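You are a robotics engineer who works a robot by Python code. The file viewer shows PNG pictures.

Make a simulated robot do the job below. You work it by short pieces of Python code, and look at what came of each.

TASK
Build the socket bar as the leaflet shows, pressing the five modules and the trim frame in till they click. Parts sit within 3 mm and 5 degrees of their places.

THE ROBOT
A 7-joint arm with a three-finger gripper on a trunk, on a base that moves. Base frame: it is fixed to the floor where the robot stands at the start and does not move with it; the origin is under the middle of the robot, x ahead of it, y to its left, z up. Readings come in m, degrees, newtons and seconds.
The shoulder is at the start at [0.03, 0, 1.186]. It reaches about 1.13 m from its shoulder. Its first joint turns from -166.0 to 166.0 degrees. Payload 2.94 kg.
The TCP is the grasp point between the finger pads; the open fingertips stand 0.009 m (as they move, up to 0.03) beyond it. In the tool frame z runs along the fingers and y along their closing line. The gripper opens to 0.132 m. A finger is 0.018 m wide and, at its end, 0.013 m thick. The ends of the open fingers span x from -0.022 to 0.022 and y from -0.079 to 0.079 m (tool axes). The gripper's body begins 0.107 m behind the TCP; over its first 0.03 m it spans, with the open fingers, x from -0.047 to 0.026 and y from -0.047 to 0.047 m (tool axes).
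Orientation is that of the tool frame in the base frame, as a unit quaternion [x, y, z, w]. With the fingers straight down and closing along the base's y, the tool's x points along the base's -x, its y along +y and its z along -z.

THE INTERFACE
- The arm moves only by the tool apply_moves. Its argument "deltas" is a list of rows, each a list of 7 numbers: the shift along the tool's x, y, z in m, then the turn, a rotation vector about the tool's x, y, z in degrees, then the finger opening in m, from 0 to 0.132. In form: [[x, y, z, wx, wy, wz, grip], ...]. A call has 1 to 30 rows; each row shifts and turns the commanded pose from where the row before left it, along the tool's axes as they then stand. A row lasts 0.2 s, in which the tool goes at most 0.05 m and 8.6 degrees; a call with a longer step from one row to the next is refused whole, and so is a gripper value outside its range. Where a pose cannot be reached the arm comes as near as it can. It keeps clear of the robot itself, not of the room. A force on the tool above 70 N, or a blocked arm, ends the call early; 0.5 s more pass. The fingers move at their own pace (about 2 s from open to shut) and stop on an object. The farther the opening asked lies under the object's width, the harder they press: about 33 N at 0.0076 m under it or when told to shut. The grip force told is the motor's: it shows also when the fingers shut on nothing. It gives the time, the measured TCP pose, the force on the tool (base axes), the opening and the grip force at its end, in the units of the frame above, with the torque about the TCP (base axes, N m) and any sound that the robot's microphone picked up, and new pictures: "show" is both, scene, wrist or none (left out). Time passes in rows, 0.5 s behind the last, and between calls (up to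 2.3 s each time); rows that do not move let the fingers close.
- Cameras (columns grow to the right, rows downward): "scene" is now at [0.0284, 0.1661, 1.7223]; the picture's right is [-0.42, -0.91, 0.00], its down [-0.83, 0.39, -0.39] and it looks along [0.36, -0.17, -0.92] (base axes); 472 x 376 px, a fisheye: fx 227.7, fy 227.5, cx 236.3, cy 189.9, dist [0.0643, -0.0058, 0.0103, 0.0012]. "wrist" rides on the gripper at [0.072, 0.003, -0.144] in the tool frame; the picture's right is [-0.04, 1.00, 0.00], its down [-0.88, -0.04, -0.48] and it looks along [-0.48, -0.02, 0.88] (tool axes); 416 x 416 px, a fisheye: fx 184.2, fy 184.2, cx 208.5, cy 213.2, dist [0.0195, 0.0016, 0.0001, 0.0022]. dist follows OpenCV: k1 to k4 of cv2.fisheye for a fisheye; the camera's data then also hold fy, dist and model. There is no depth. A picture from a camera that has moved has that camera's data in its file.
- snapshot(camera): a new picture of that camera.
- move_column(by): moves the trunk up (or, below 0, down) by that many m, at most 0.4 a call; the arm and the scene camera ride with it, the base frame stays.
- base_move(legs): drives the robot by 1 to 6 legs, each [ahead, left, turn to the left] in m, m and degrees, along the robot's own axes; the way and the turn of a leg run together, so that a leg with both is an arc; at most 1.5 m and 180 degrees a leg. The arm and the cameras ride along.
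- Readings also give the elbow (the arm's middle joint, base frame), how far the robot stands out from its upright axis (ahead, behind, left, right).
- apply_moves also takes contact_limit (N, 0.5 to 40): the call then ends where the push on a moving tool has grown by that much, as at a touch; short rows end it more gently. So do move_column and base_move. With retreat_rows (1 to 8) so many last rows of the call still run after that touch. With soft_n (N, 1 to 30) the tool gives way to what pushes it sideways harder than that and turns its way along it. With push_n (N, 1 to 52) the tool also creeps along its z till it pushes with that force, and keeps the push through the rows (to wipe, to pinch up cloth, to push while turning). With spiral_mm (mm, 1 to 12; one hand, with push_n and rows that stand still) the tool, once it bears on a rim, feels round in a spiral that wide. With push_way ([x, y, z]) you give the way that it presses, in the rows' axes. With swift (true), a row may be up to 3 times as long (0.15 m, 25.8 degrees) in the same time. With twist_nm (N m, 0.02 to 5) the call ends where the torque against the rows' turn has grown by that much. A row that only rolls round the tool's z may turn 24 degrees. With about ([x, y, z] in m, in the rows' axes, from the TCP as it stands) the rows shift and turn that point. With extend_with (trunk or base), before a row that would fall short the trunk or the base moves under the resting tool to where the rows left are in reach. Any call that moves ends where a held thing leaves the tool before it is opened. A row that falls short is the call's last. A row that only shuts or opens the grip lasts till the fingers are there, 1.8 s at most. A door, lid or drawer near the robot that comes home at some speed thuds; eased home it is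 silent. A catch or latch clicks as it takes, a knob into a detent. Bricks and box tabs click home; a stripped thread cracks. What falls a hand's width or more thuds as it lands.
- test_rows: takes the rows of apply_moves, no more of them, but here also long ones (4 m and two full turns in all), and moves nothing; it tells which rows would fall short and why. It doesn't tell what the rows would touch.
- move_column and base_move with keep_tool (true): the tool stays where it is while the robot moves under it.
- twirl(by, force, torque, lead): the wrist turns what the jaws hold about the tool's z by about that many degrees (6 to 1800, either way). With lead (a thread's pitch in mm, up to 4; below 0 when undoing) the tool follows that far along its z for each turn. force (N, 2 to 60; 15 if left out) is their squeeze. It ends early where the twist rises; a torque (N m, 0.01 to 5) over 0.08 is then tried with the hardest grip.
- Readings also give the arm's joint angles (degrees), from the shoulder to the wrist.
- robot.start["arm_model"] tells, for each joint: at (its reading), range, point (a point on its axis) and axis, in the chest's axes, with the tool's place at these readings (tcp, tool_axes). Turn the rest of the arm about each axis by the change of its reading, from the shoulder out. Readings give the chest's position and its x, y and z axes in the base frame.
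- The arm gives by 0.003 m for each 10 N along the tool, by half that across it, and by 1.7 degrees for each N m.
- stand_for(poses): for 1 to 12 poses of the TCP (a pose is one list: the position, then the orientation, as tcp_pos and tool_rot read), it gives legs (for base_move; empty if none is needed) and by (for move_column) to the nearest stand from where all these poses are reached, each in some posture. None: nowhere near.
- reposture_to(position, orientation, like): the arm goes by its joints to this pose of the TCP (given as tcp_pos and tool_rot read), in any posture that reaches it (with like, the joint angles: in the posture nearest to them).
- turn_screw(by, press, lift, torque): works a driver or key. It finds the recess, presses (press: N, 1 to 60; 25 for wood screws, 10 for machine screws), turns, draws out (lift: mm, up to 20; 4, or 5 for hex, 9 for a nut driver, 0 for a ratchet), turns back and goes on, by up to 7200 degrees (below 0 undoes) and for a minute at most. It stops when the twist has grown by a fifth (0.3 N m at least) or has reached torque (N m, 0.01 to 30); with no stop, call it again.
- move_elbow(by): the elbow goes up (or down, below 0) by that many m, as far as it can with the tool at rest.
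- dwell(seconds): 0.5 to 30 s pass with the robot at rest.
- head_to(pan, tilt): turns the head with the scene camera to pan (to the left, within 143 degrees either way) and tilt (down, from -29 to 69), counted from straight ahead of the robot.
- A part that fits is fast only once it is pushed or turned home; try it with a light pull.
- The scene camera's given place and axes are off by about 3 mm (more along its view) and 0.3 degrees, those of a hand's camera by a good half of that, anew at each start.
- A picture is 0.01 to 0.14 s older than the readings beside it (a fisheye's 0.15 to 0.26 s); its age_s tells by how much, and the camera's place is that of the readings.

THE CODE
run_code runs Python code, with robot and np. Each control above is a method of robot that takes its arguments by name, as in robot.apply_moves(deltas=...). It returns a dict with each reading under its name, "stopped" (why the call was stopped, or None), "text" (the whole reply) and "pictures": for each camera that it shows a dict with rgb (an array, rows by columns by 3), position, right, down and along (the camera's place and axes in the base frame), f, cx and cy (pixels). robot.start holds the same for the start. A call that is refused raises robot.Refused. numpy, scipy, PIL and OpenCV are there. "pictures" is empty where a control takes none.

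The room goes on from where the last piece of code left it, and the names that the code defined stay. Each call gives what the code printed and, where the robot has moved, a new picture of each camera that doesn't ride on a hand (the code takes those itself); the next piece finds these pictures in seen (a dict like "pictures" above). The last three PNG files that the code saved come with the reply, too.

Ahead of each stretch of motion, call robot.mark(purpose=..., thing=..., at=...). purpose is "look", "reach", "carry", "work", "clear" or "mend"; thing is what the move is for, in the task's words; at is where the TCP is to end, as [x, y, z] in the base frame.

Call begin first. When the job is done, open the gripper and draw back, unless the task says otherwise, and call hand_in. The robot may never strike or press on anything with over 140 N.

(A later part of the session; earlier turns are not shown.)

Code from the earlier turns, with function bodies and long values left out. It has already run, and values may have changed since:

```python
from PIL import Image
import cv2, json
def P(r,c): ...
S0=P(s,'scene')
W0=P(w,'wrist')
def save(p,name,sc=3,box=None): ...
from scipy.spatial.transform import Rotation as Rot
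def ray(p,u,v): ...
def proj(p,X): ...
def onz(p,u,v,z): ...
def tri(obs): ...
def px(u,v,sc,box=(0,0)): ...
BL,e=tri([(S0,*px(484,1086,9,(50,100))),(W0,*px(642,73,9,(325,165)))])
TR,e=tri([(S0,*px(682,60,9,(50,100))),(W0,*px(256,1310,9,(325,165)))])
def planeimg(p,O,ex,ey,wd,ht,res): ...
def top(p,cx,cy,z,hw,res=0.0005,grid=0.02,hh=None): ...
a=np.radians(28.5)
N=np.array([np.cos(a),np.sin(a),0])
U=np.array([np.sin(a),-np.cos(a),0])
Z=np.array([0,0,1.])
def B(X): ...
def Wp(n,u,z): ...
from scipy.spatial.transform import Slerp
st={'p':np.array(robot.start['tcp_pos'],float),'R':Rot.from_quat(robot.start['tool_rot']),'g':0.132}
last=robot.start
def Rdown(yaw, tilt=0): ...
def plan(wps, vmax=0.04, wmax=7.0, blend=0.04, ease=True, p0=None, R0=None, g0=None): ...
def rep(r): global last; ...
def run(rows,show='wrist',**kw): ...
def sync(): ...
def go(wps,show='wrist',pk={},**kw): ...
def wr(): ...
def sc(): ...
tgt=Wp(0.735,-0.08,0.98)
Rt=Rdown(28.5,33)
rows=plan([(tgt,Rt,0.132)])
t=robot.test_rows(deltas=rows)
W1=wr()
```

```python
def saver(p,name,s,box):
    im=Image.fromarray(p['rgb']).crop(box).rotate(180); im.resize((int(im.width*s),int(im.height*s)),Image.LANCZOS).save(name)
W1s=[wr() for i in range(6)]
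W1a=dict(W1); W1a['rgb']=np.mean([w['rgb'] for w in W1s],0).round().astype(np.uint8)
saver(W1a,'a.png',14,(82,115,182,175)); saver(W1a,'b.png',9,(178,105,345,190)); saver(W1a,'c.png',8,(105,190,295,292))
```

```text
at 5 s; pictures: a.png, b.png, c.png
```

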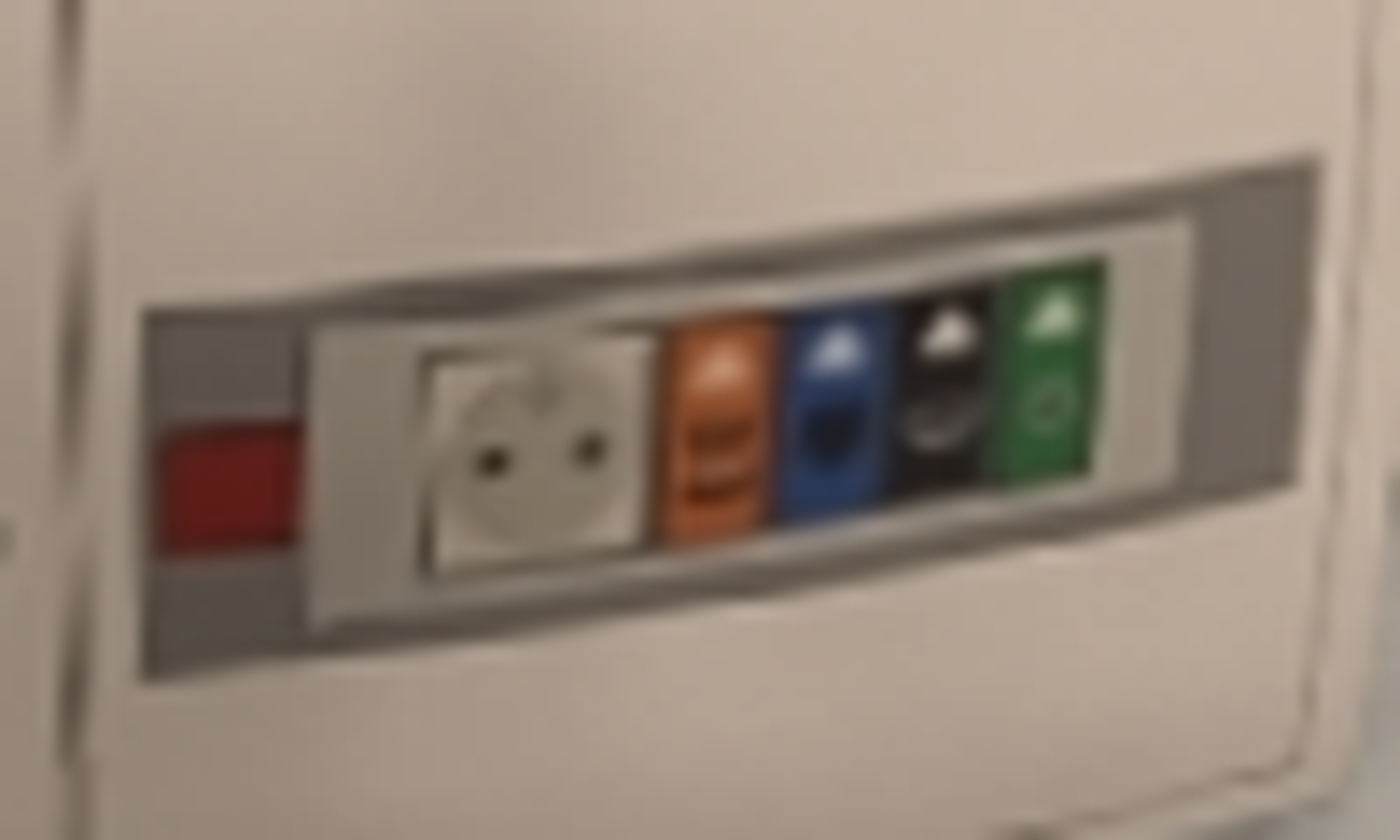

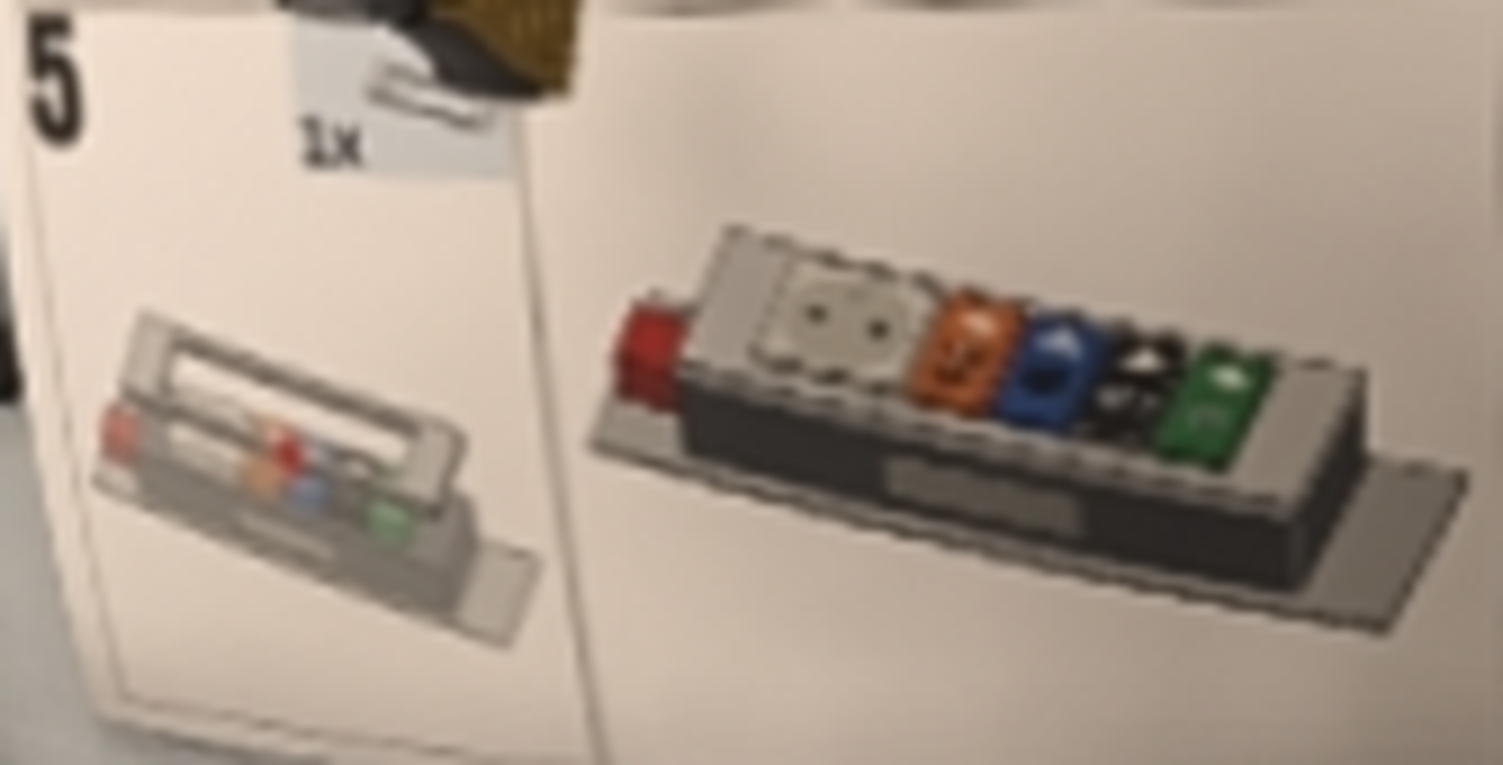

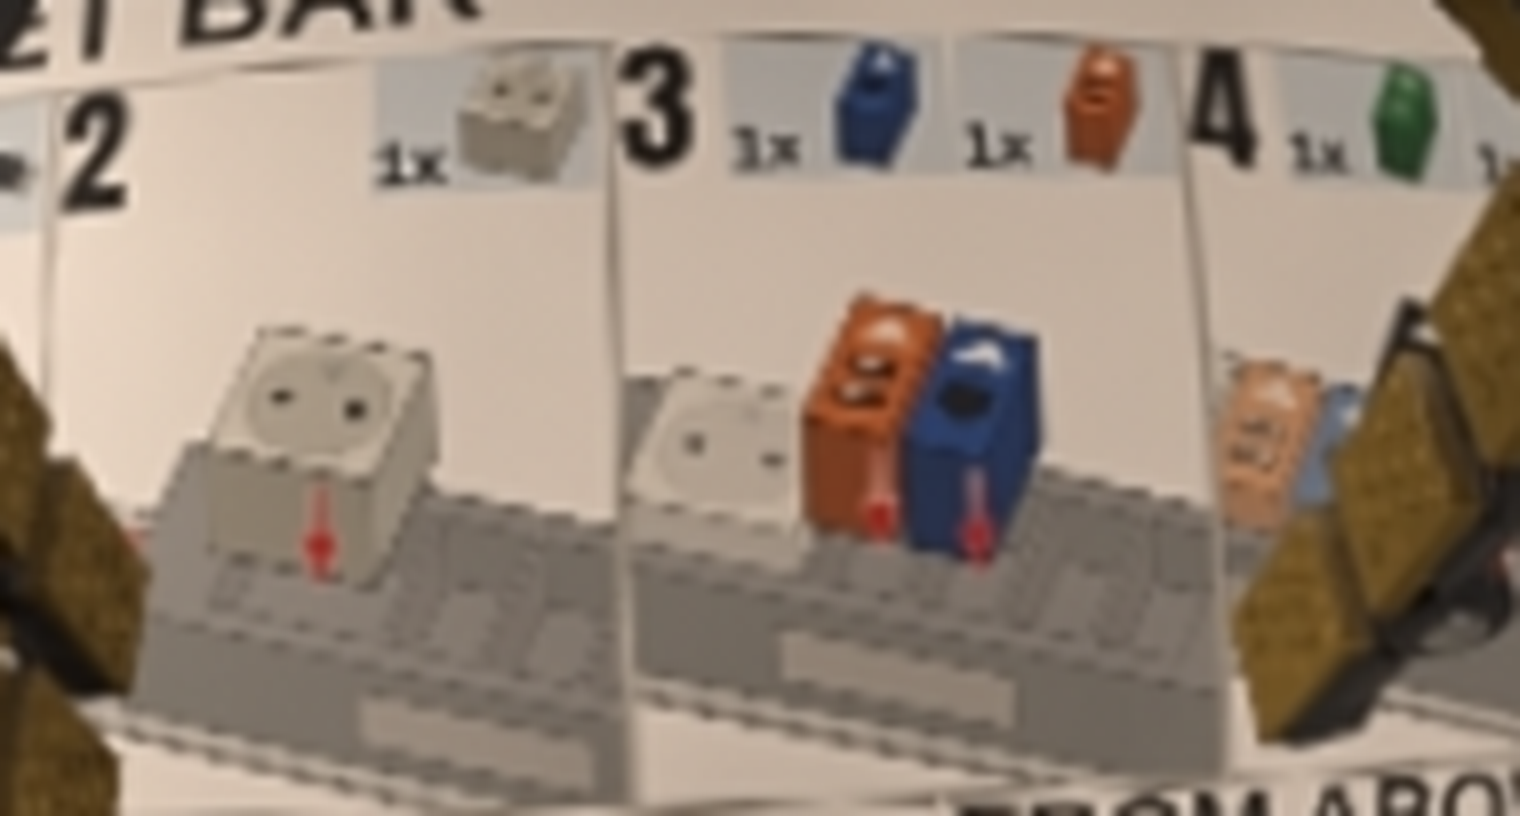

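```python
bx=(125,155)
cs=[(755,567),(866,549),(876,640),(769,655)]
for z in (0.83,0.84,0.85):
    Q=np.array([onz(W0,*px(*c,7,bx),z) for c in cs]); print(z,Q.mean(0).round(4),[round(np.linalg.norm(Q[i]-Q[(i+1)%4]),4) for i in range(4)],[round(np.degrees(np.arctan2(*(Q[(i+1)%4]-Q[i])[1::-1])),1) for i in range(4)])
print(onz(W0,*px(790,607,7,bx),0.84))
cs=[(390,487),(835,243),(904,368),(470,596)]
for z in (0.83,0.84,0.85):
    Q=np.array([onz(W0,*px(*c,7,bx),z) for c in cs]); print(z,Q.mean(0).round(4),[round(np.linalg.norm(Q[i]-Q[(i+1)%4]),4) for i in range(4)],[round(np.degrees(np.arctan2(*(Q[(i+1)%4]-Q[i])[1::-1])),1) for i in range(4)])
# camera in tool frame
def camtool(p,r):
    R=Rot.from_quat(r['tool_rot']); return R.inv().apply(p['position']-np.array(r['tcp_pos'])),R.inv().apply(p['right']),R.inv().apply(p['down']),R.inv().apply(p['along'])
print(camtool(W0,robot.start));print(camtool(W1,last))
save(W1a,'a.png',14,(5,95,80,160))
print('board corner',tri([(W0,*px(0,0,1),)]) if 0 else '')
print(tri([(S0,*px(508,449,3)),(W1,*px(214,377,3))]))
```

```text
0.83 [0.7088 0.001  0.83  ] [np.float64(0.0461), np.float64(0.0487), np.float64(0.0466), np.float64(0.0474)] [np.float64(98.0), np.float64(9.6), np.float64(-83.7), np.float64(-171.0)]
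0.84 [ 0.7012 -0.0009  0.84  ] [np.float64(0.045), np.float64(0.0476), np.float64(0.0455), np.float64(0.0463)] [np.float64(98.0), np.float64(9.6), np.float64(-83.7), np.float64(-171.0)]
0.85 [ 0.6936 -0.0028  0.85  ] [np.float64(0.0439), np.float64(0.0464), np.float64(0.0444), np.float64(0.0452)] [np.float64(98.0), np.float64(9.6), np.float64(-83.7), np.float64(-171.0)]
[ 0.70202907 -0.01195376  0.84      ]
0.83 [ 0.6227 -0.0707  0.83  ] [np.float64(0.1951), np.float64(0.0586), np.float64(0.1981), np.float64(0.0603)] [np.float64(119.2), np.float64(29.3), np.float64(-60.3), np.float64(-153.6)]
0.84 [ 0.617  -0.0709  0.84  ] [np.float64(0.1905), np.float64(0.0572), np.float64(0.1935), np.float64(0.0589)] [np.float64(119.2), np.float64(29.3), np.float64(-60.3), np.float64(-153.6)]
0.85 [ 0.6114 -0.0711  0.85  ] [np.float64(0.1859), np.float64(0.0558), np.float64(0.1889), np.float64(0.0575)] [np.float64(119.2), np.float64(29.3), np.float64(-60.3), np.float64(-153.6)]
(array([ 0.07348806,  0.00331194, -0.14396022]), array([-4.28019162e-02,  9.99101916e-01, -8.38038324e-05]), array([-0.87824852, -0.03765148, -0.4765831 ]), array([-0.47625909, -0.02034091,  0.87909168]))
(array([ 0.07528841,  0.00383638, -0.14380082]), array([-4.43762005e-02,  9.99106691e-01, -8.44705941e-04]), array([-0.87797527, -0.03937268, -0.47705848]), array([-0.47666574, -0.02051174,  0.87885673]))
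board corner 
(array([0.71327304, 0.20737753, 0.80587288]), [array([0.44, 0.73]), array([-0.17,  2.31])])
at 5 s; pictures: a.png
```

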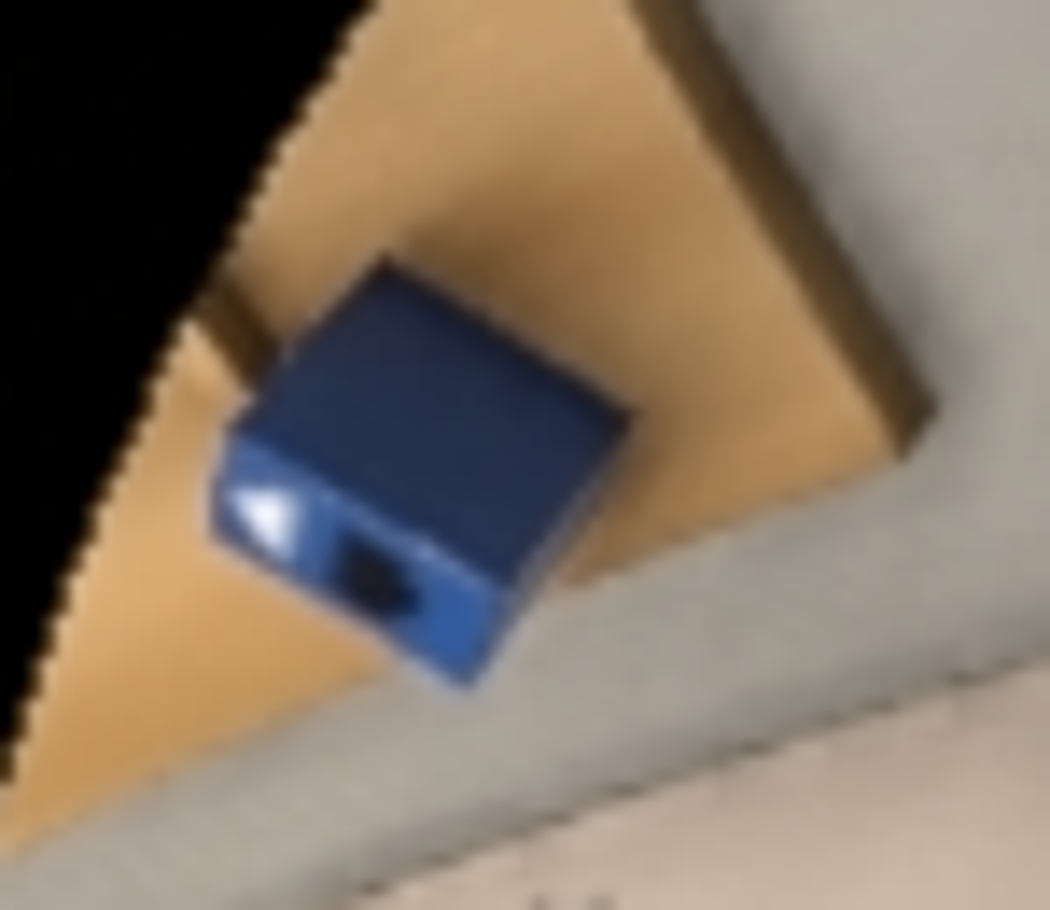

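```python
hov=np.array([0.702,-0.001,0.905]); Rh=Rdown(8)
robot.mark(purpose='reach',thing='white socket module',at=[0.702,-0.001,0.855])
r=go([(Wp(0.63,0.2,0.97),Rdown(14,8),0.095),(hov,Rh,0.075)],show=None,pk=dict(blend=0.08))
W2=wr(); S2=sc()
print(camtool(W2,last))
save(W2,'a.png',3)
```

```text
{'stopped': None, 'time': 8.7, 'tcp_pos': [0.6997, -0.0001, 0.908], 'tool_rot': [-0.069, 0.998, 0.0, 0.0], 'wrist_force': [-0.7, -1.2, 0.4], 'moment': [0.04, 0.02, 0.01], 'grip_width': 0.0751, 'grip_force': 0.0, 'joint angles': [0.1, 36.6, 21.8, 77.3, 0.0, 44.0, -8.0]}
  > joints allow a turn about the tool's z of: [180.0, -160.0]
  err mm [-2.3  0.9  3. ] deg [-0.    0.   -0.09]
(array([ 0.07171693,  0.00410869, -0.1437    ]), array([-4.12910358e-02,  9.99123966e-01,  2.00000000e-04]), array([-0.87848502, -0.03613985, -0.4764    ]), array([-0.47599106, -0.01989457,  0.8792    ]))
at 9 s; pictures: scene, a.png
```

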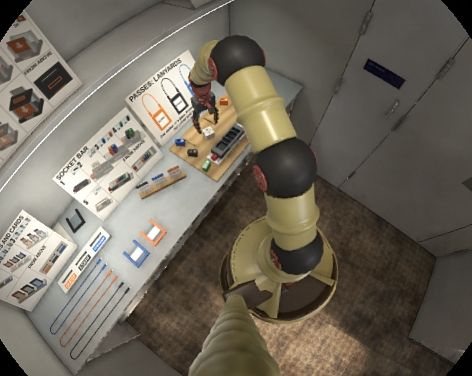

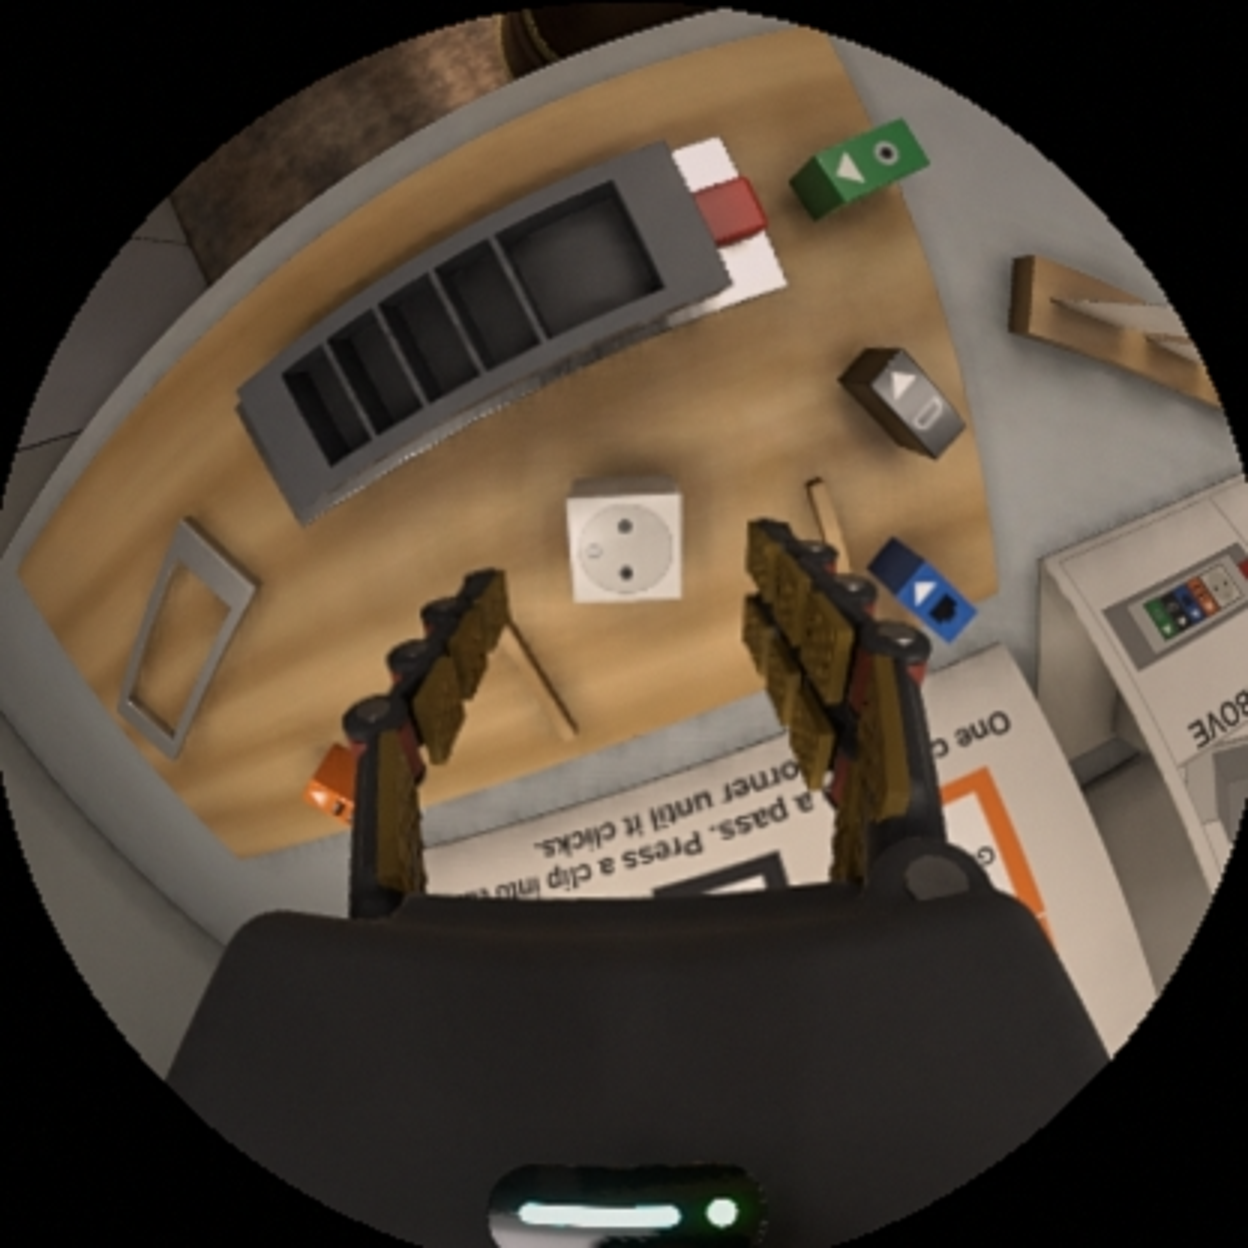

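```python
r=robot.dwell(seconds=0.5); rep(r); sync()
def wavg(n=4):
    ws=[wr() for i in range(n)]; o=dict(ws[-1]); o['rgb']=np.mean([w['rgb'] for w in ws],0).round().astype(np.uint8); return o
W2=wavg(); print(camtool(W2,last)); print(W2['position'])
print(robot.start['pictures'].keys())
save(W2,'a.png',8,(70,35,270,185)); save(W2,'b.png',8,(150,140,300,280))
```

```text
{'stopped': None, 'time': 9.2, 'tcp_pos': [0.7016, -0.0004, 0.9086], 'tool_rot': [-0.069, 0.998, 0.0, 0.0], 'wrist_force': [-0.1, 0.2, 0.3], 'mean force': [0.09, -0.11, 0.08], 'moment': [0.01, -0.01, -0.01], 'grip_width': 0.0751, 'grip_force': 0.1, 'joint angles': [0.2, 36.6, 21.7, 77.3, 0.0, 44.0, -8.1]}
  > mean force: [0.09, -0.11, 0.08]
(array([ 0.07370352,  0.00216357, -0.1431    ]), array([-4.30023845e-02,  9.99088112e-01, -2.00000000e-04]), array([-0.87965151, -0.03791729, -0.4742    ]), array([-0.47372942, -0.0201861 ,  0.8804    ]))
[ 0.6283 -0.0084  1.0517]
dict_keys(['scene', 'wrist'])
at 9 s; pictures: scene, a.png, b.png
```

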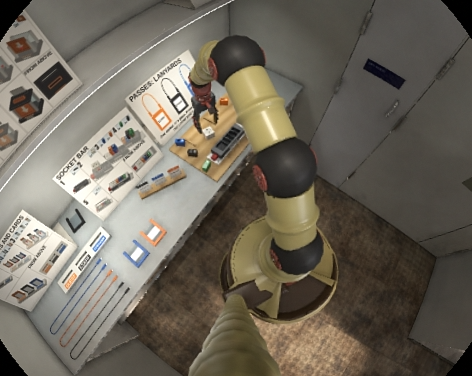

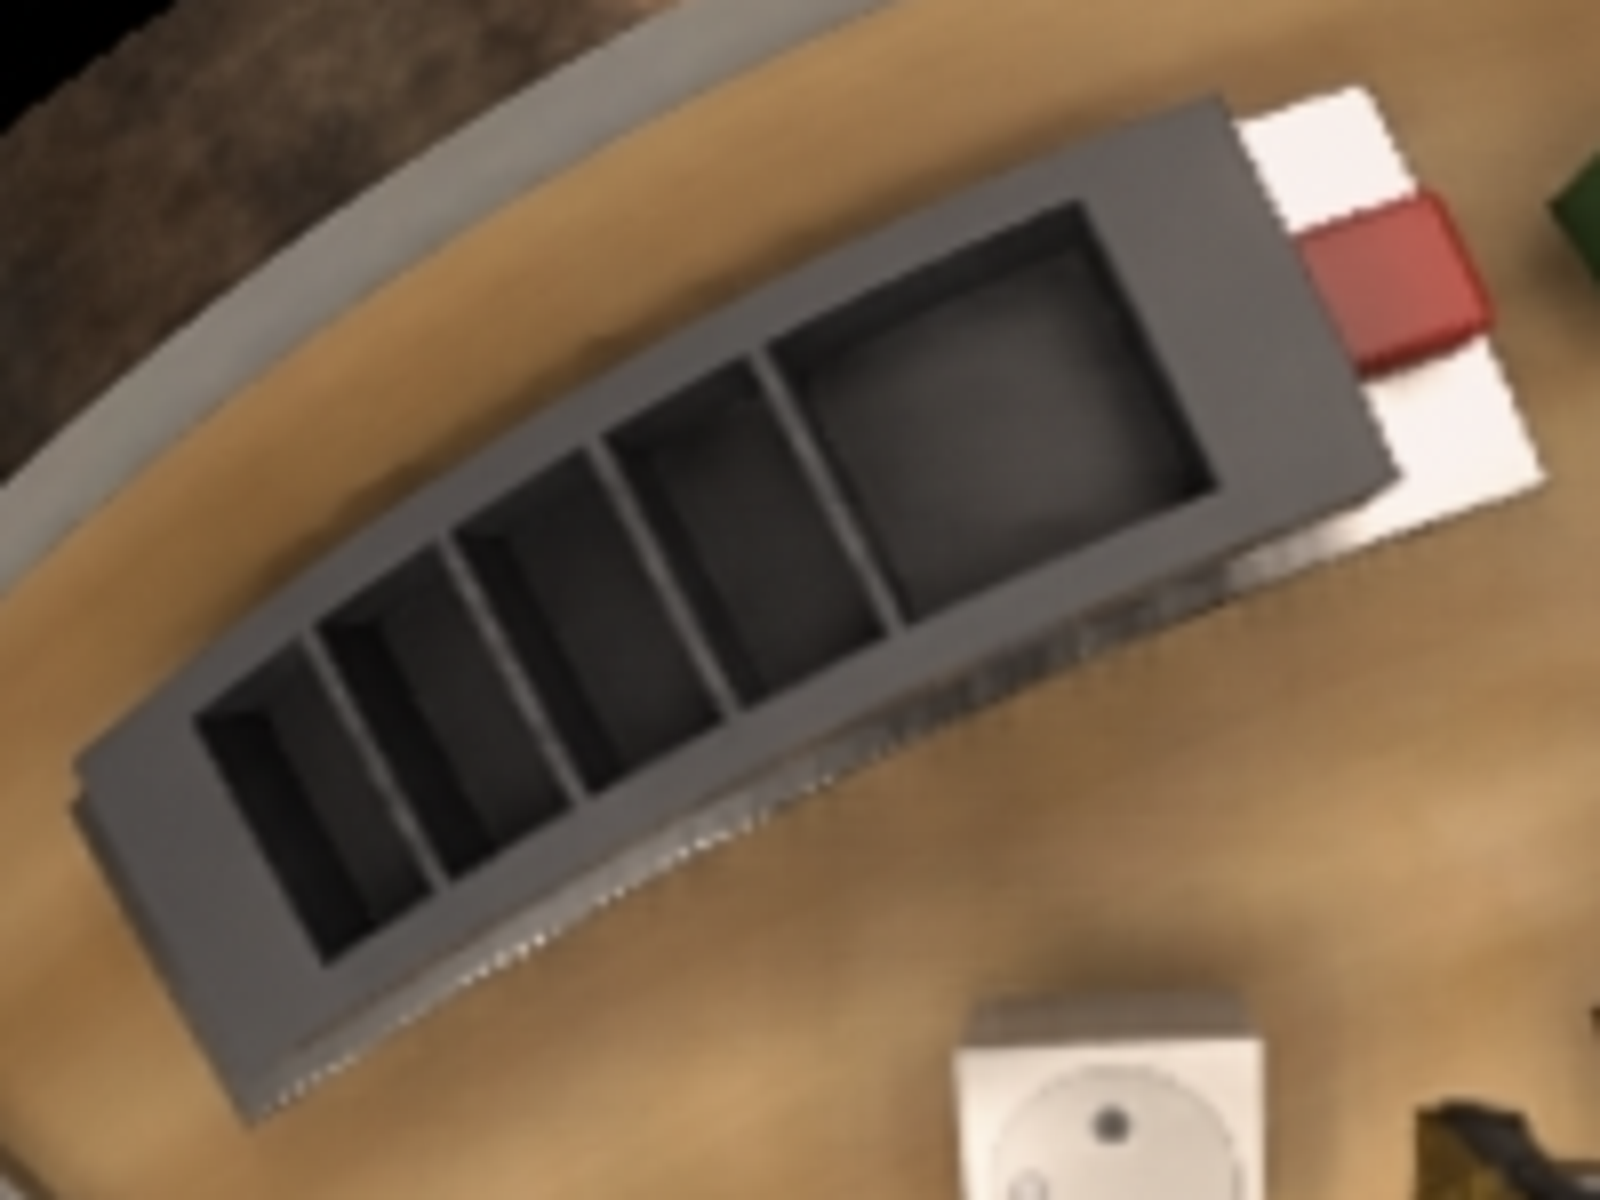

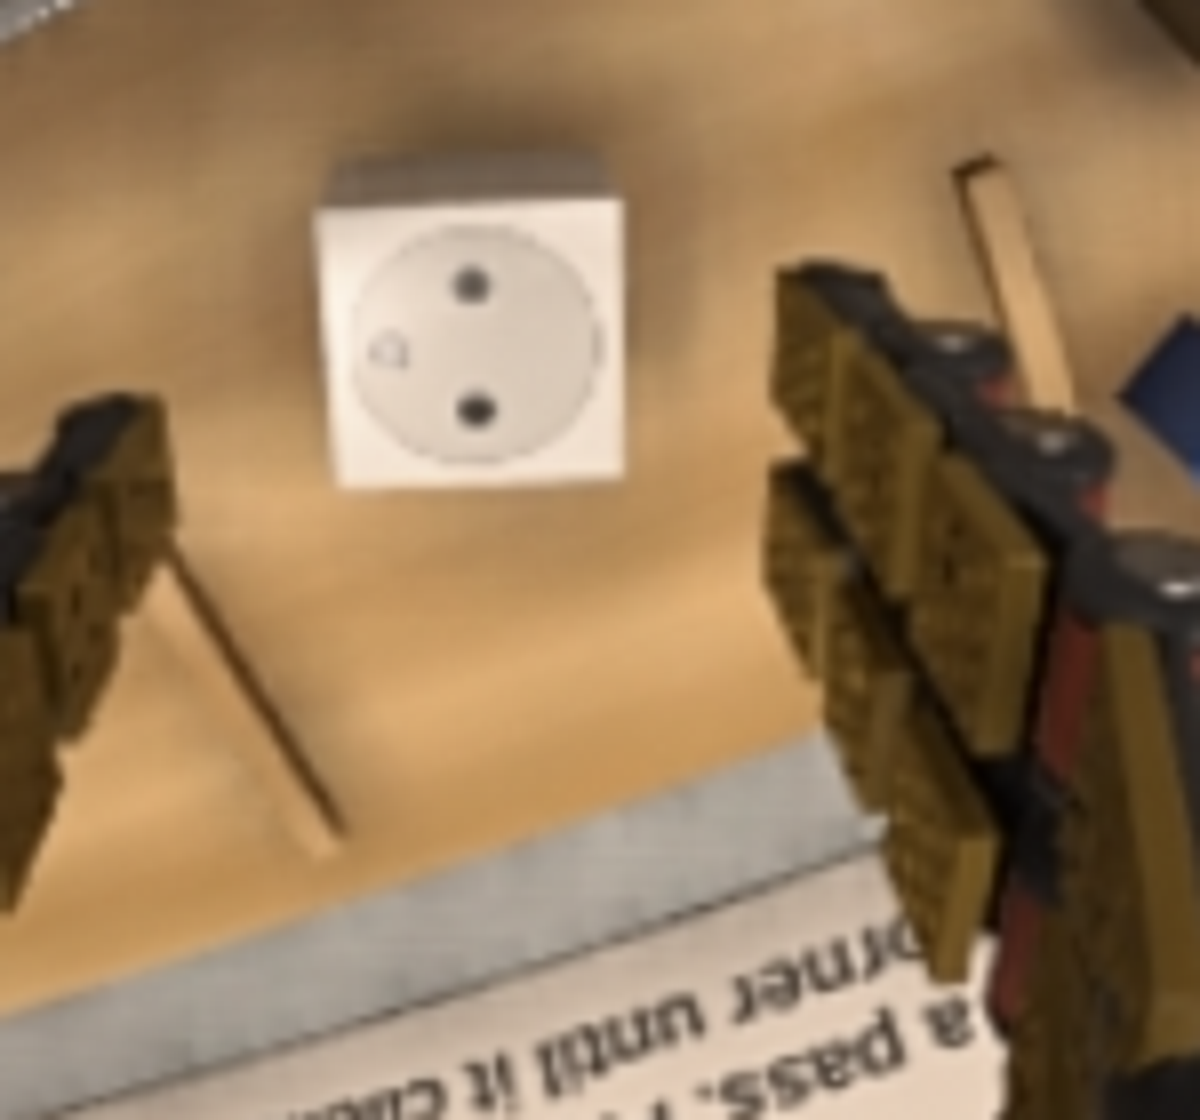

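```python
cts=[camtool(W0,robot.start),camtool(W2,last)]
CT=dict(W0); CT['position']=np.array([0.072,0.003,-0.144])
for i,k in enumerate(['right','down','along']): CT[k]=np.mean([c[i+1] for c in cts],0)
def onplane(p,u,v,ax,val):
    d=ray(p,u,v); return p['position']+d*(val-p['position'][ax])/d[ax]
for uv,x in [((163,398),.009),((178,525),-.009),((778,270),.022),((772,425),.004),((770,465),-.004),((762,575),-.022)]:
    print(x,onplane(CT,*px(*uv,8,(150,140)),0,x).round(4))
print('open')
for uv,x in [((413,597),.009),((847,541),.022),((838,618),-.004)]:
    print(x,onplane(CT,*px(*uv,3),0,x).round(4))
b0=(125,155);b2=(70,35);b3=(150,140)
for n,a_,b_,bb in [('s1',(755,567),(316,208),b3),('s2',(866,549),(623,198),b3),('s3',(876,640),(625,473),b3),('s4',(769,655),(339,490),b3),('h1',(815,586),(471,285),b3),('h2',(821,624),(476,410),b3),
  ('sb1',(752,522),(338,165),b3),('sb2',(850,508),(600,155),b3),
  ('p1',(452,479),(192,716),b2),('p2',(791,294),(1083,199),b2),('p3',(839,383),(1219,487),b2),('p4',(513,563),(324,968),b2),('b1',(390,487),(73,768),b2),('b2',(835,243),(1220,92),b2),('b3',(904,368),(1403,475),b2),('b4',(470,596),(250,1130),b2),('w1',(881,153),(1364,85),b2),('w2',(959,301),(1546,478),b2)]:
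    X,e=tri([(W0,*px(*a_,7,b0)),(W2,*px(*b_,8,bb))]);print(n,X.round(4),e)
```

```text
0.009 [ 0.009  -0.0382  0.0258]
-0.009 [-0.009  -0.0387  0.0266]
0.022 [0.022 0.038 0.027]
0.004 [0.004  0.0368 0.0212]
-0.004 [-0.004   0.038   0.0272]
-0.022 [-0.022   0.0385  0.031 ]
open
0.009 [ 0.009  -0.0663  0.0066]
0.022 [0.022  0.0664 0.0056]
-0.004 [-0.004   0.067   0.0065]
s1 [ 0.6811 -0.0266  0.8398] [array([ 0.12, -0.05]), array([-0.31,  0.11])]
s2 [0.6753 0.0181 0.8393] [array([ 0.12, -0.01]), array([-0.28,  0.02])]
s3 [0.7155 0.0234 0.8479] [array([-0.04,  0.02]), array([ 0.1 , -0.01])]
s4 [ 0.7251 -0.02    0.8421] [array([0., 0.]), array([-0.01,  0.  ])]
h1 [ 0.6899 -0.0026  0.8427] [array([0.02, 0.  ]), array([-0.05,  0.01])]
h2 [7.090e-01 4.000e-04 8.436e-01] [array([-0.13,  0.06]), array([ 0.31, -0.1 ])]
sb1 [ 0.6808 -0.0252  0.8084] [array([-0.15,  0.08]), array([ 0.33, -0.13])]
sb2 [0.6752 0.017  0.8091] [array([ 0.18, -0.02]), array([-0.4 ,  0.03])]
p1 [ 0.6302 -0.1426  0.8498] [array([-0.29,  0.35]), array([ 0.75, -0.66])]
p2 [ 0.5598 -0.0182  0.8495] [array([-0.13,  0.05]), array([ 0.31, -0.06])]
p3 [0.5978 0.0023 0.8442] [array([ 0.26, -0.03]), array([-0.64,  0.05])]
p4 [ 0.67   -0.1225  0.8479] [array([-0.16,  0.21]), array([ 0.41, -0.4 ])]
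b1 [ 0.6359 -0.1678  0.8465] [array([-0.48,  0.67]), array([ 1.23, -1.23])]
b2 [ 0.5416 -0.0027  0.8484] [array([0.05, 0.01]), array([-0.13, -0.  ])]
b3 [0.5925 0.0263 0.8446] [array([ 0.3, -0. ]), array([-0.72, -0.03])]
b4 [ 0.6978 -0.1443  0.8354] [array([-0.65,  1.12]), array([ 1.73, -2.13])]
w1 [0.5211 0.0201 0.8116] [array([0.02, 0.02]), array([-0.04, -0.01])]
w2 [0.5823 0.0556 0.8088] [array([0.21, 0.02]), array([-0.46, -0.06])]
at 9 s; pictures: none, as the robot has not moved
```

```python
from scipy.optimize import least_squares
from scipy.ndimage import map_coordinates, gaussian_filter1d
def edgepts(p,A,Bp,pol=0,n=None,half=2.0,trim=0.12,ch=None):
    """sub-pixel edge points along 3D segment A-B. returns pixel coords"""
    A=np.asarray(A,float);Bp=np.asarray(Bp,float)
    L=np.linalg.norm(proj(p,A)-proj(p,Bp)); n=n or max(4,int(L*(1-2*trim)))
    ts=np.linspace(trim,1-trim,n); X=A+ts[:,None]*(Bp-A); uv=proj(p,X); t=proj(p,X+1e-4*(Bp-A))-uv; t/=np.linalg.norm(t,axis=1)[:,None]
    nr=np.stack([-t[:,1],t[:,0]],1); s=np.arange(-half-1,half+1.01,0.1)
    Q=uv[:,None]+s[None,:,None]*nr[:,None]
    im=p['rgb'].astype(float)
    pr=np.stack([map_coordinates(im[...,c],[Q[...,1],Q[...,0]],order=3,mode='nearest') for c in range(3)],-1)
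    g=gaussian_filter1d(pr,3,axis=1,order=1)
    m=np.linalg.norm(g,axis=-1) if pol==0 else pol*g.mean(-1)
    m[:,np.abs(s)>half]=-1e9
    i=m.argmax(1); ok=(np.abs(s[i])<half-0.05)&(m.max(1)>0.35*np.median(m.max(1)))
    return (uv+s[i][:,None]*nr)[ok]
def rect(c,yaw,lx,ly,z):
    ex=np.array([np.cos(np.radians(yaw)),np.sin(np.radians(yaw)),0]);ey=np.array([-ex[1],ex[0],0]);c=np.array([c[0],c[1],z])
    return [c+sx*lx/2*ex+sy*ly/2*ey for sx,sy in((1,1),(-1,1),(-1,-1),(1,-1))]
def rays(p,uv): return np.array([ray(p,*q) for q in uv]).reshape(-1,3)
def lineres(pos,D,A,Bp,f=184.):
    n=np.cross(A-pos,Bp-pos);n/=np.linalg.norm(n); return D@n*f
def fitrect(ps,c,yaw,lx,ly,z,free=(0,1,2,3,4),sides=(0,1,2,3),half=2.0,it=3,verbose=True):
    x=np.array([c[0],c[1],yaw,lx,ly,z],float);free=list(free)
    for k in range(it):
        C=rect(x[:2],*x[2:]);ob=[(p,i,rays(p,edgepts(p,C[i],C[(i+1)%4],half=half if k==0 else min(half,1.3)))) for p in ps for i in sides]
        def f(y):
            xx=x.copy();xx[free]=y;C=rect(xx[:2],*xx[2:])
            return np.concatenate([lineres(p['position'],D,C[i],C[(i+1)%4]) for p,i,D in ob])
        o=least_squares(f,x[free],loss='soft_l1',f_scale=0.2,x_scale=np.array([1e-3,1e-3,1,1e-3,1e-3,1e-3])[free]);x[free]=o.x
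    if verbose: print('c',x[:2].round(4),'yaw %.2f  size %.1f x %.1f  z %.4f  rms %.2f'%(x[2],x[3]*1e3,x[4]*1e3,x[5],np.sqrt(np.mean(o.fun**2))))
    return x
def overlay(p,polys,name,s,box):
    im=np.array(Image.fromarray(p['rgb']).crop(box).resize((int((box[2]-box[0])*s),int((box[3]-box[1])*s)),Image.BICUBIC))
    for C in polys:
        for i in range(len(C) if len(C)>2 else 1):
            X=np.linspace(C[i],C[(i+1)%len(C)],20);uv=(proj(p,X)-np.array(box[:2])+.5)*s-.5
            cv2.polylines(im,[np.round(uv*16).astype(np.int32)],False,(255,0,255),1,cv2.LINE_AA,4)
    Image.fromarray(im).save(name)
for ps in ([W2],[W0]): xs=fitrect(ps,(0.700,-0.001),8,.045,.045,.842)
xs=fitrect([W0,W2],(0.700,-0.001),8,.045,.045,.842,free=range(6))
for ps in ([W2],[W0]): xb=fitrect(ps,(0.6145,-0.070),29.3,.045,.144,.846)
xb=fitrect([W0,W2],(0.6145,-0.070),29.3,.045,.144,.846,free=range(6))
overlay(W2,[rect(xs[:2],*xs[2:]),rect(xb[:2],*xb[2:])],'a.png',8,(70,35,270,210))
Image.fromarray(planeimg(W2,Wp(0.5075+0.05,0.355-0.13,0.846),U,-N,0.26,0.1,0.00018)).save('b.png')
print(B([*xb[:2],0]))
```

```text
c [ 0.7    -0.0012] yaw 7.71  size 44.8 x 44.9  z 0.8420  rms 0.15
c [ 0.6998 -0.0013] yaw 7.27  size 45.5 x 45.2  z 0.8420  rms 0.15
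c [ 0.7003 -0.0011] yaw 7.66  size 45.0 x 45.1  z 0.8412  rms 0.15
c [ 0.6147 -0.0717] yaw 29.69  size 45.4 x 146.4  z 0.8460  rms 0.07
c [ 0.6148 -0.0713] yaw 29.85  size 44.4 x 144.4  z 0.8460  rms 0.15
c [ 0.6147 -0.0714] yaw 29.70  size 45.2 x 145.8  z 0.8467  rms 0.15
[0.5061 0.3561 0.    ]
at 9 s; pictures: a.png, b.png
```

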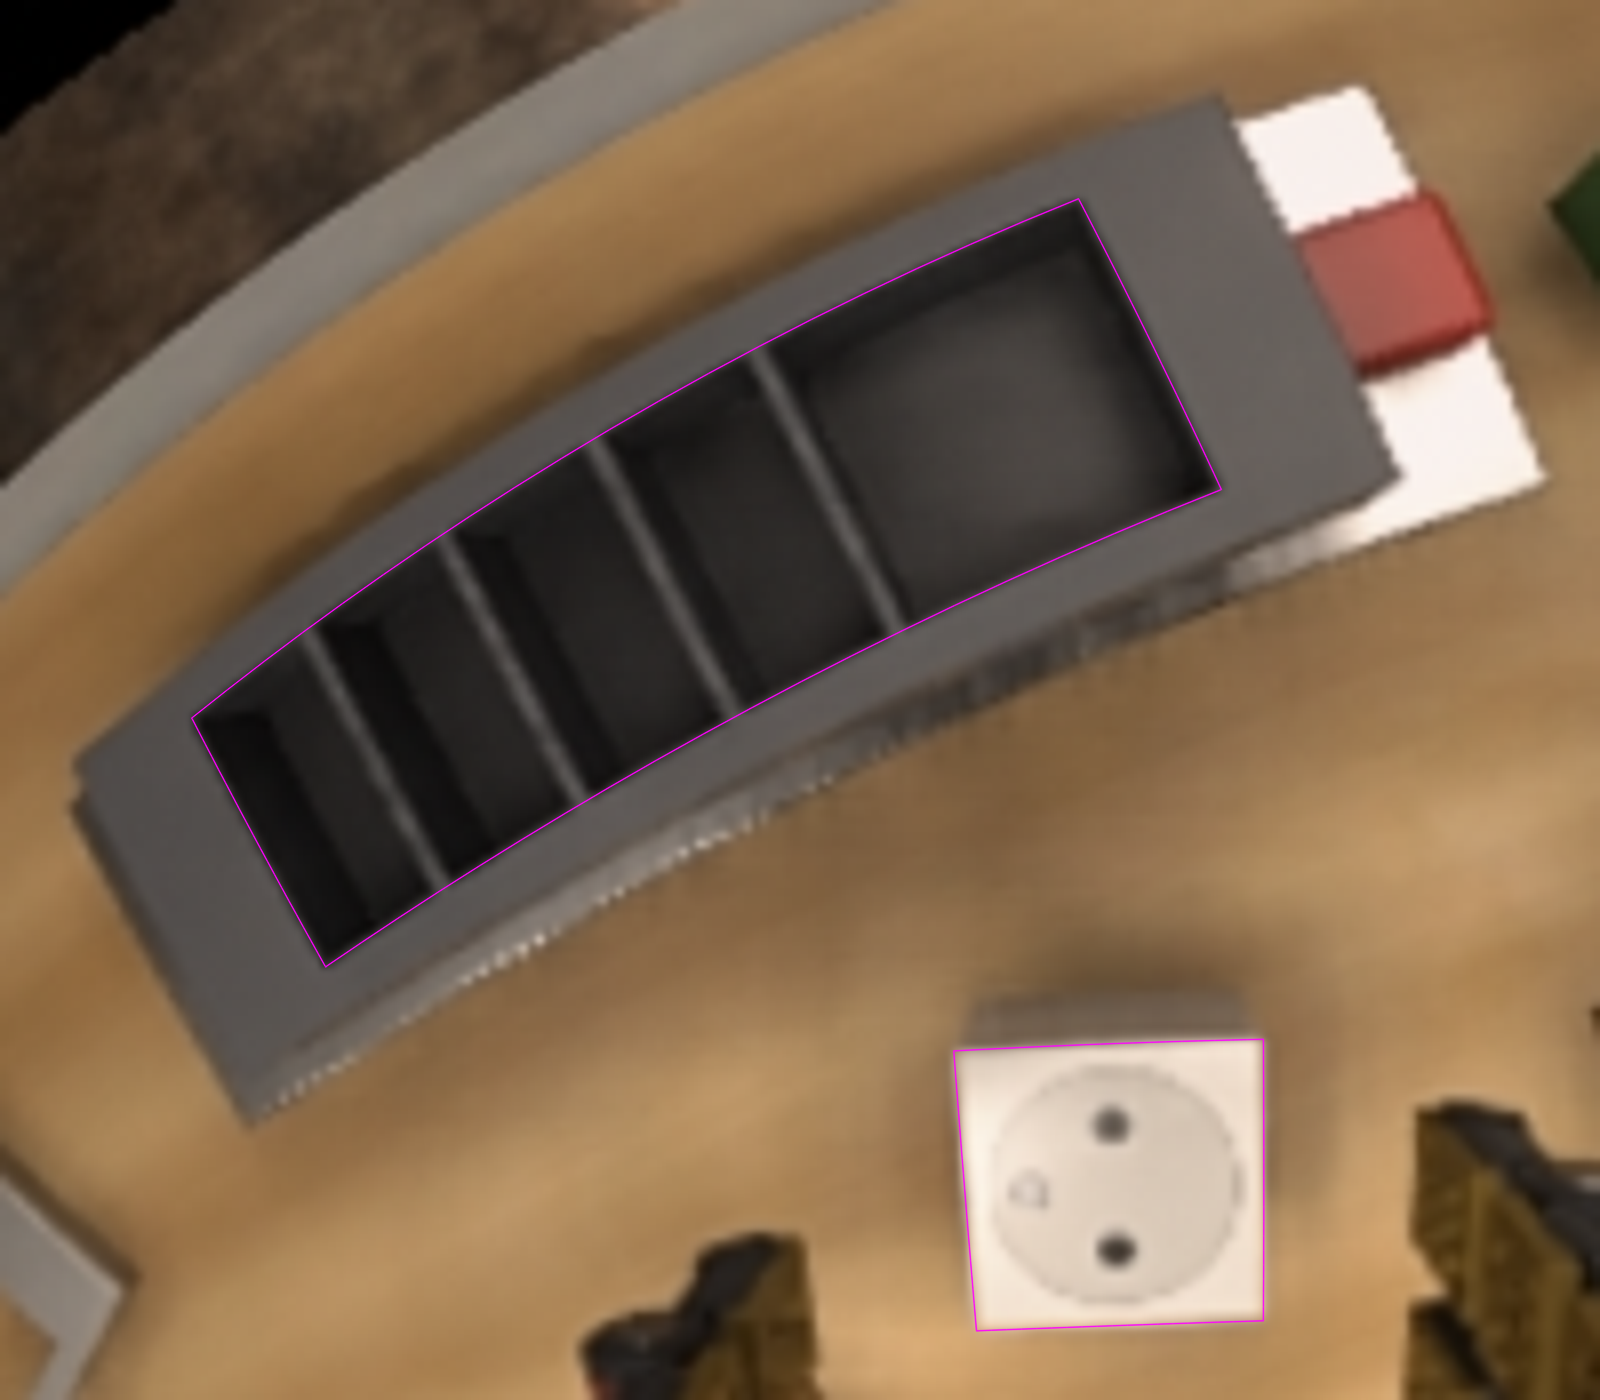

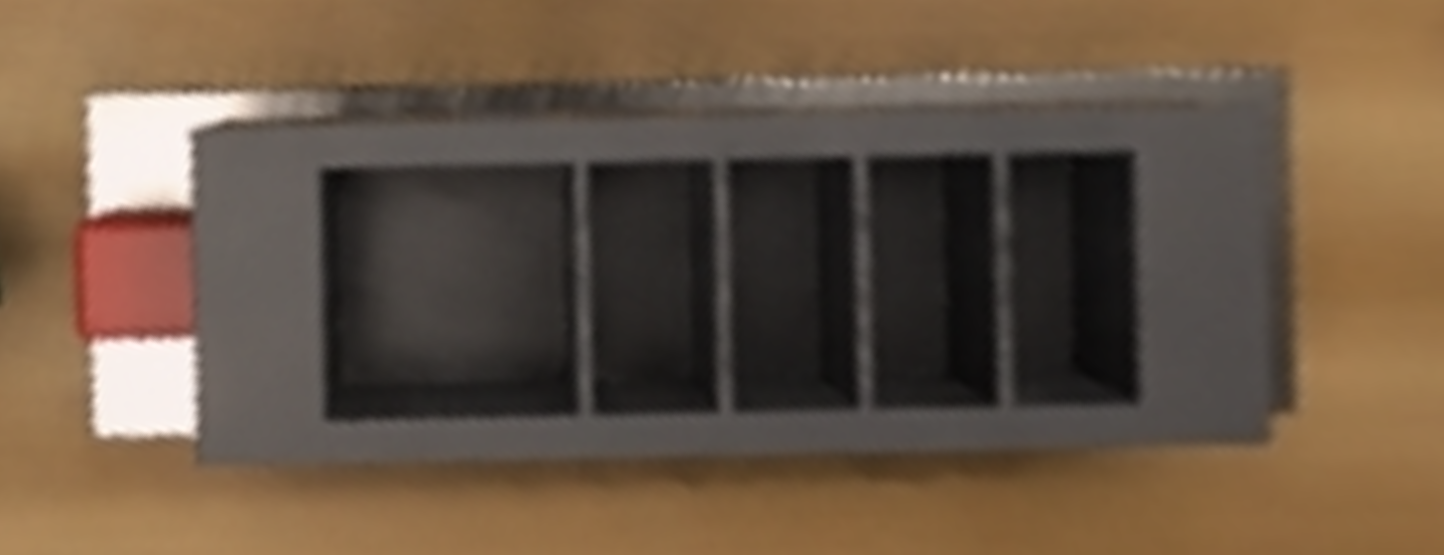

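```python
a=np.radians(29.7); N=np.array([np.cos(a),np.sin(a),0]); U=np.array([np.sin(a),-np.cos(a),0])
for p in (W0,W2):
    fitrect([p],xs[:2],xs[2],.045,.045,.808,free=[5],sides=[1],half=1.5)
# pocket floor: far end wall & front wall
fitrect([W2],xb[:2],29.7,.0454,.1464,.825,free=[5],sides=[2],half=1.5)
fitrect([W2],xb[:2],29.7,.0454,.1464,.825,free=[5],sides=[1],half=1.5)
# profile along the bar
cb=np.array([0.6147,-0.0717,0.846])
ss=np.arange(-0.11,0.11,0.0001)
pr=np.mean([map_coordinates(W2['rgb'].mean(-1),proj(W2,cb+ss[:,None]*U+k*N)[:,::-1].T,order=3) for k in np.linspace(-0.015,0.015,31)],0)
from scipy.signal import find_peaks
g=gaussian_filter1d(pr,2,order=1); i,_=find_peaks(np.abs(g),height=0.3); print([(round(ss[j]*1e3,1),round(g[j],1)) for j in i])
i,_=find_peaks(pr,prominence=15);print([round(ss[j]*1e3,1) for j in i])
ss=np.arange(-0.05,0.05,0.0001)
pr=np.mean([map_coordinates(W2['rgb'].mean(-1),proj(W2,cb+ss[:,None]*N+k*U)[:,::-1].T,order=3) for k in np.linspace(-0.06,-0.035,31)],0)
g=gaussian_filter1d(pr,2,order=1); i,_=find_peaks(np.abs(g),height=0.3); print([(round(ss[j]*1e3,1),round(g[j],1)) for j in i])
save(W2,'a.png',12,(30,165,130,285)); save(W2,'b.png',8,(255,30,335,220))
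```

```text
c [ 0.7003 -0.0011] yaw 7.66  size 45.0 x 45.0  z 0.8060  rms 0.16
c [ 0.7003 -0.0011] yaw 7.66  size 45.0 x 45.0  z 0.8039  rms 0.25
c [ 0.6147 -0.0714] yaw 29.70  size 45.4 x 146.4  z 0.8247  rms 0.12
c [ 0.6147 -0.0714] yaw 29.70  size 45.4 x 146.4  z 0.8278  rms 0.79
[(np.float64(-96.6), np.float64(-2.4)), (np.float64(-73.3), np.float64(-3.5)), (np.float64(-70.2), np.float64(0.7)), (np.float64(-65.2), np.float64(0.5)), (np.float64(-29.8), np.float64(-0.9)), (np.float64(-27.5), np.float64(3.0)), (np.float64(-25.1), np.float64(-2.9)), (np.float64(-7.0), np.float64(-0.8)), (np.float64(-2.4), np.float64(3.0)), (np.float64(0.1), np.float64(-2.8)), (np.float64(16.0), np.float64(-0.8)), (np.float64(22.8), np.float64(3.1)), (np.float64(25.4), np.float64(-2.5)), (np.float64(38.9), np.float64(-1.0)), (np.float64(47.9), np.float64(2.8)), (np.float64(50.5), np.float64(-2.1)), (np.float64(61.6), np.float64(-0.9)), (np.float64(73.2), np.float64(2.7)), (np.float64(96.8), np.float64(-0.6)), (np.float64(101.5), np.float64(1.8))]
[np.float64(-52.9), np.float64(-26.3), np.float64(-1.1), np.float64(24.1), np.float64(49.3), np.float64(75.3)]
[(np.float64(-35.3), np.float64(-0.8)), (np.float64(-30.4), np.float64(1.0)), (np.float64(-22.7), np.float64(-3.4)), (np.float64(-16.2), np.float64(0.8)), (np.float64(-11.5), np.float64(0.4)), (np.float64(17.0), np.float64(-0.3)), (np.float64(22.8), np.float64(2.8)), (np.float64(30.6), np.float64(-1.3)), (np.float64(33.7), np.float64(0.3)), (np.float64(37.5), np.float64(1.6))]
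at 9 s; pictures: a.png, b.png
```

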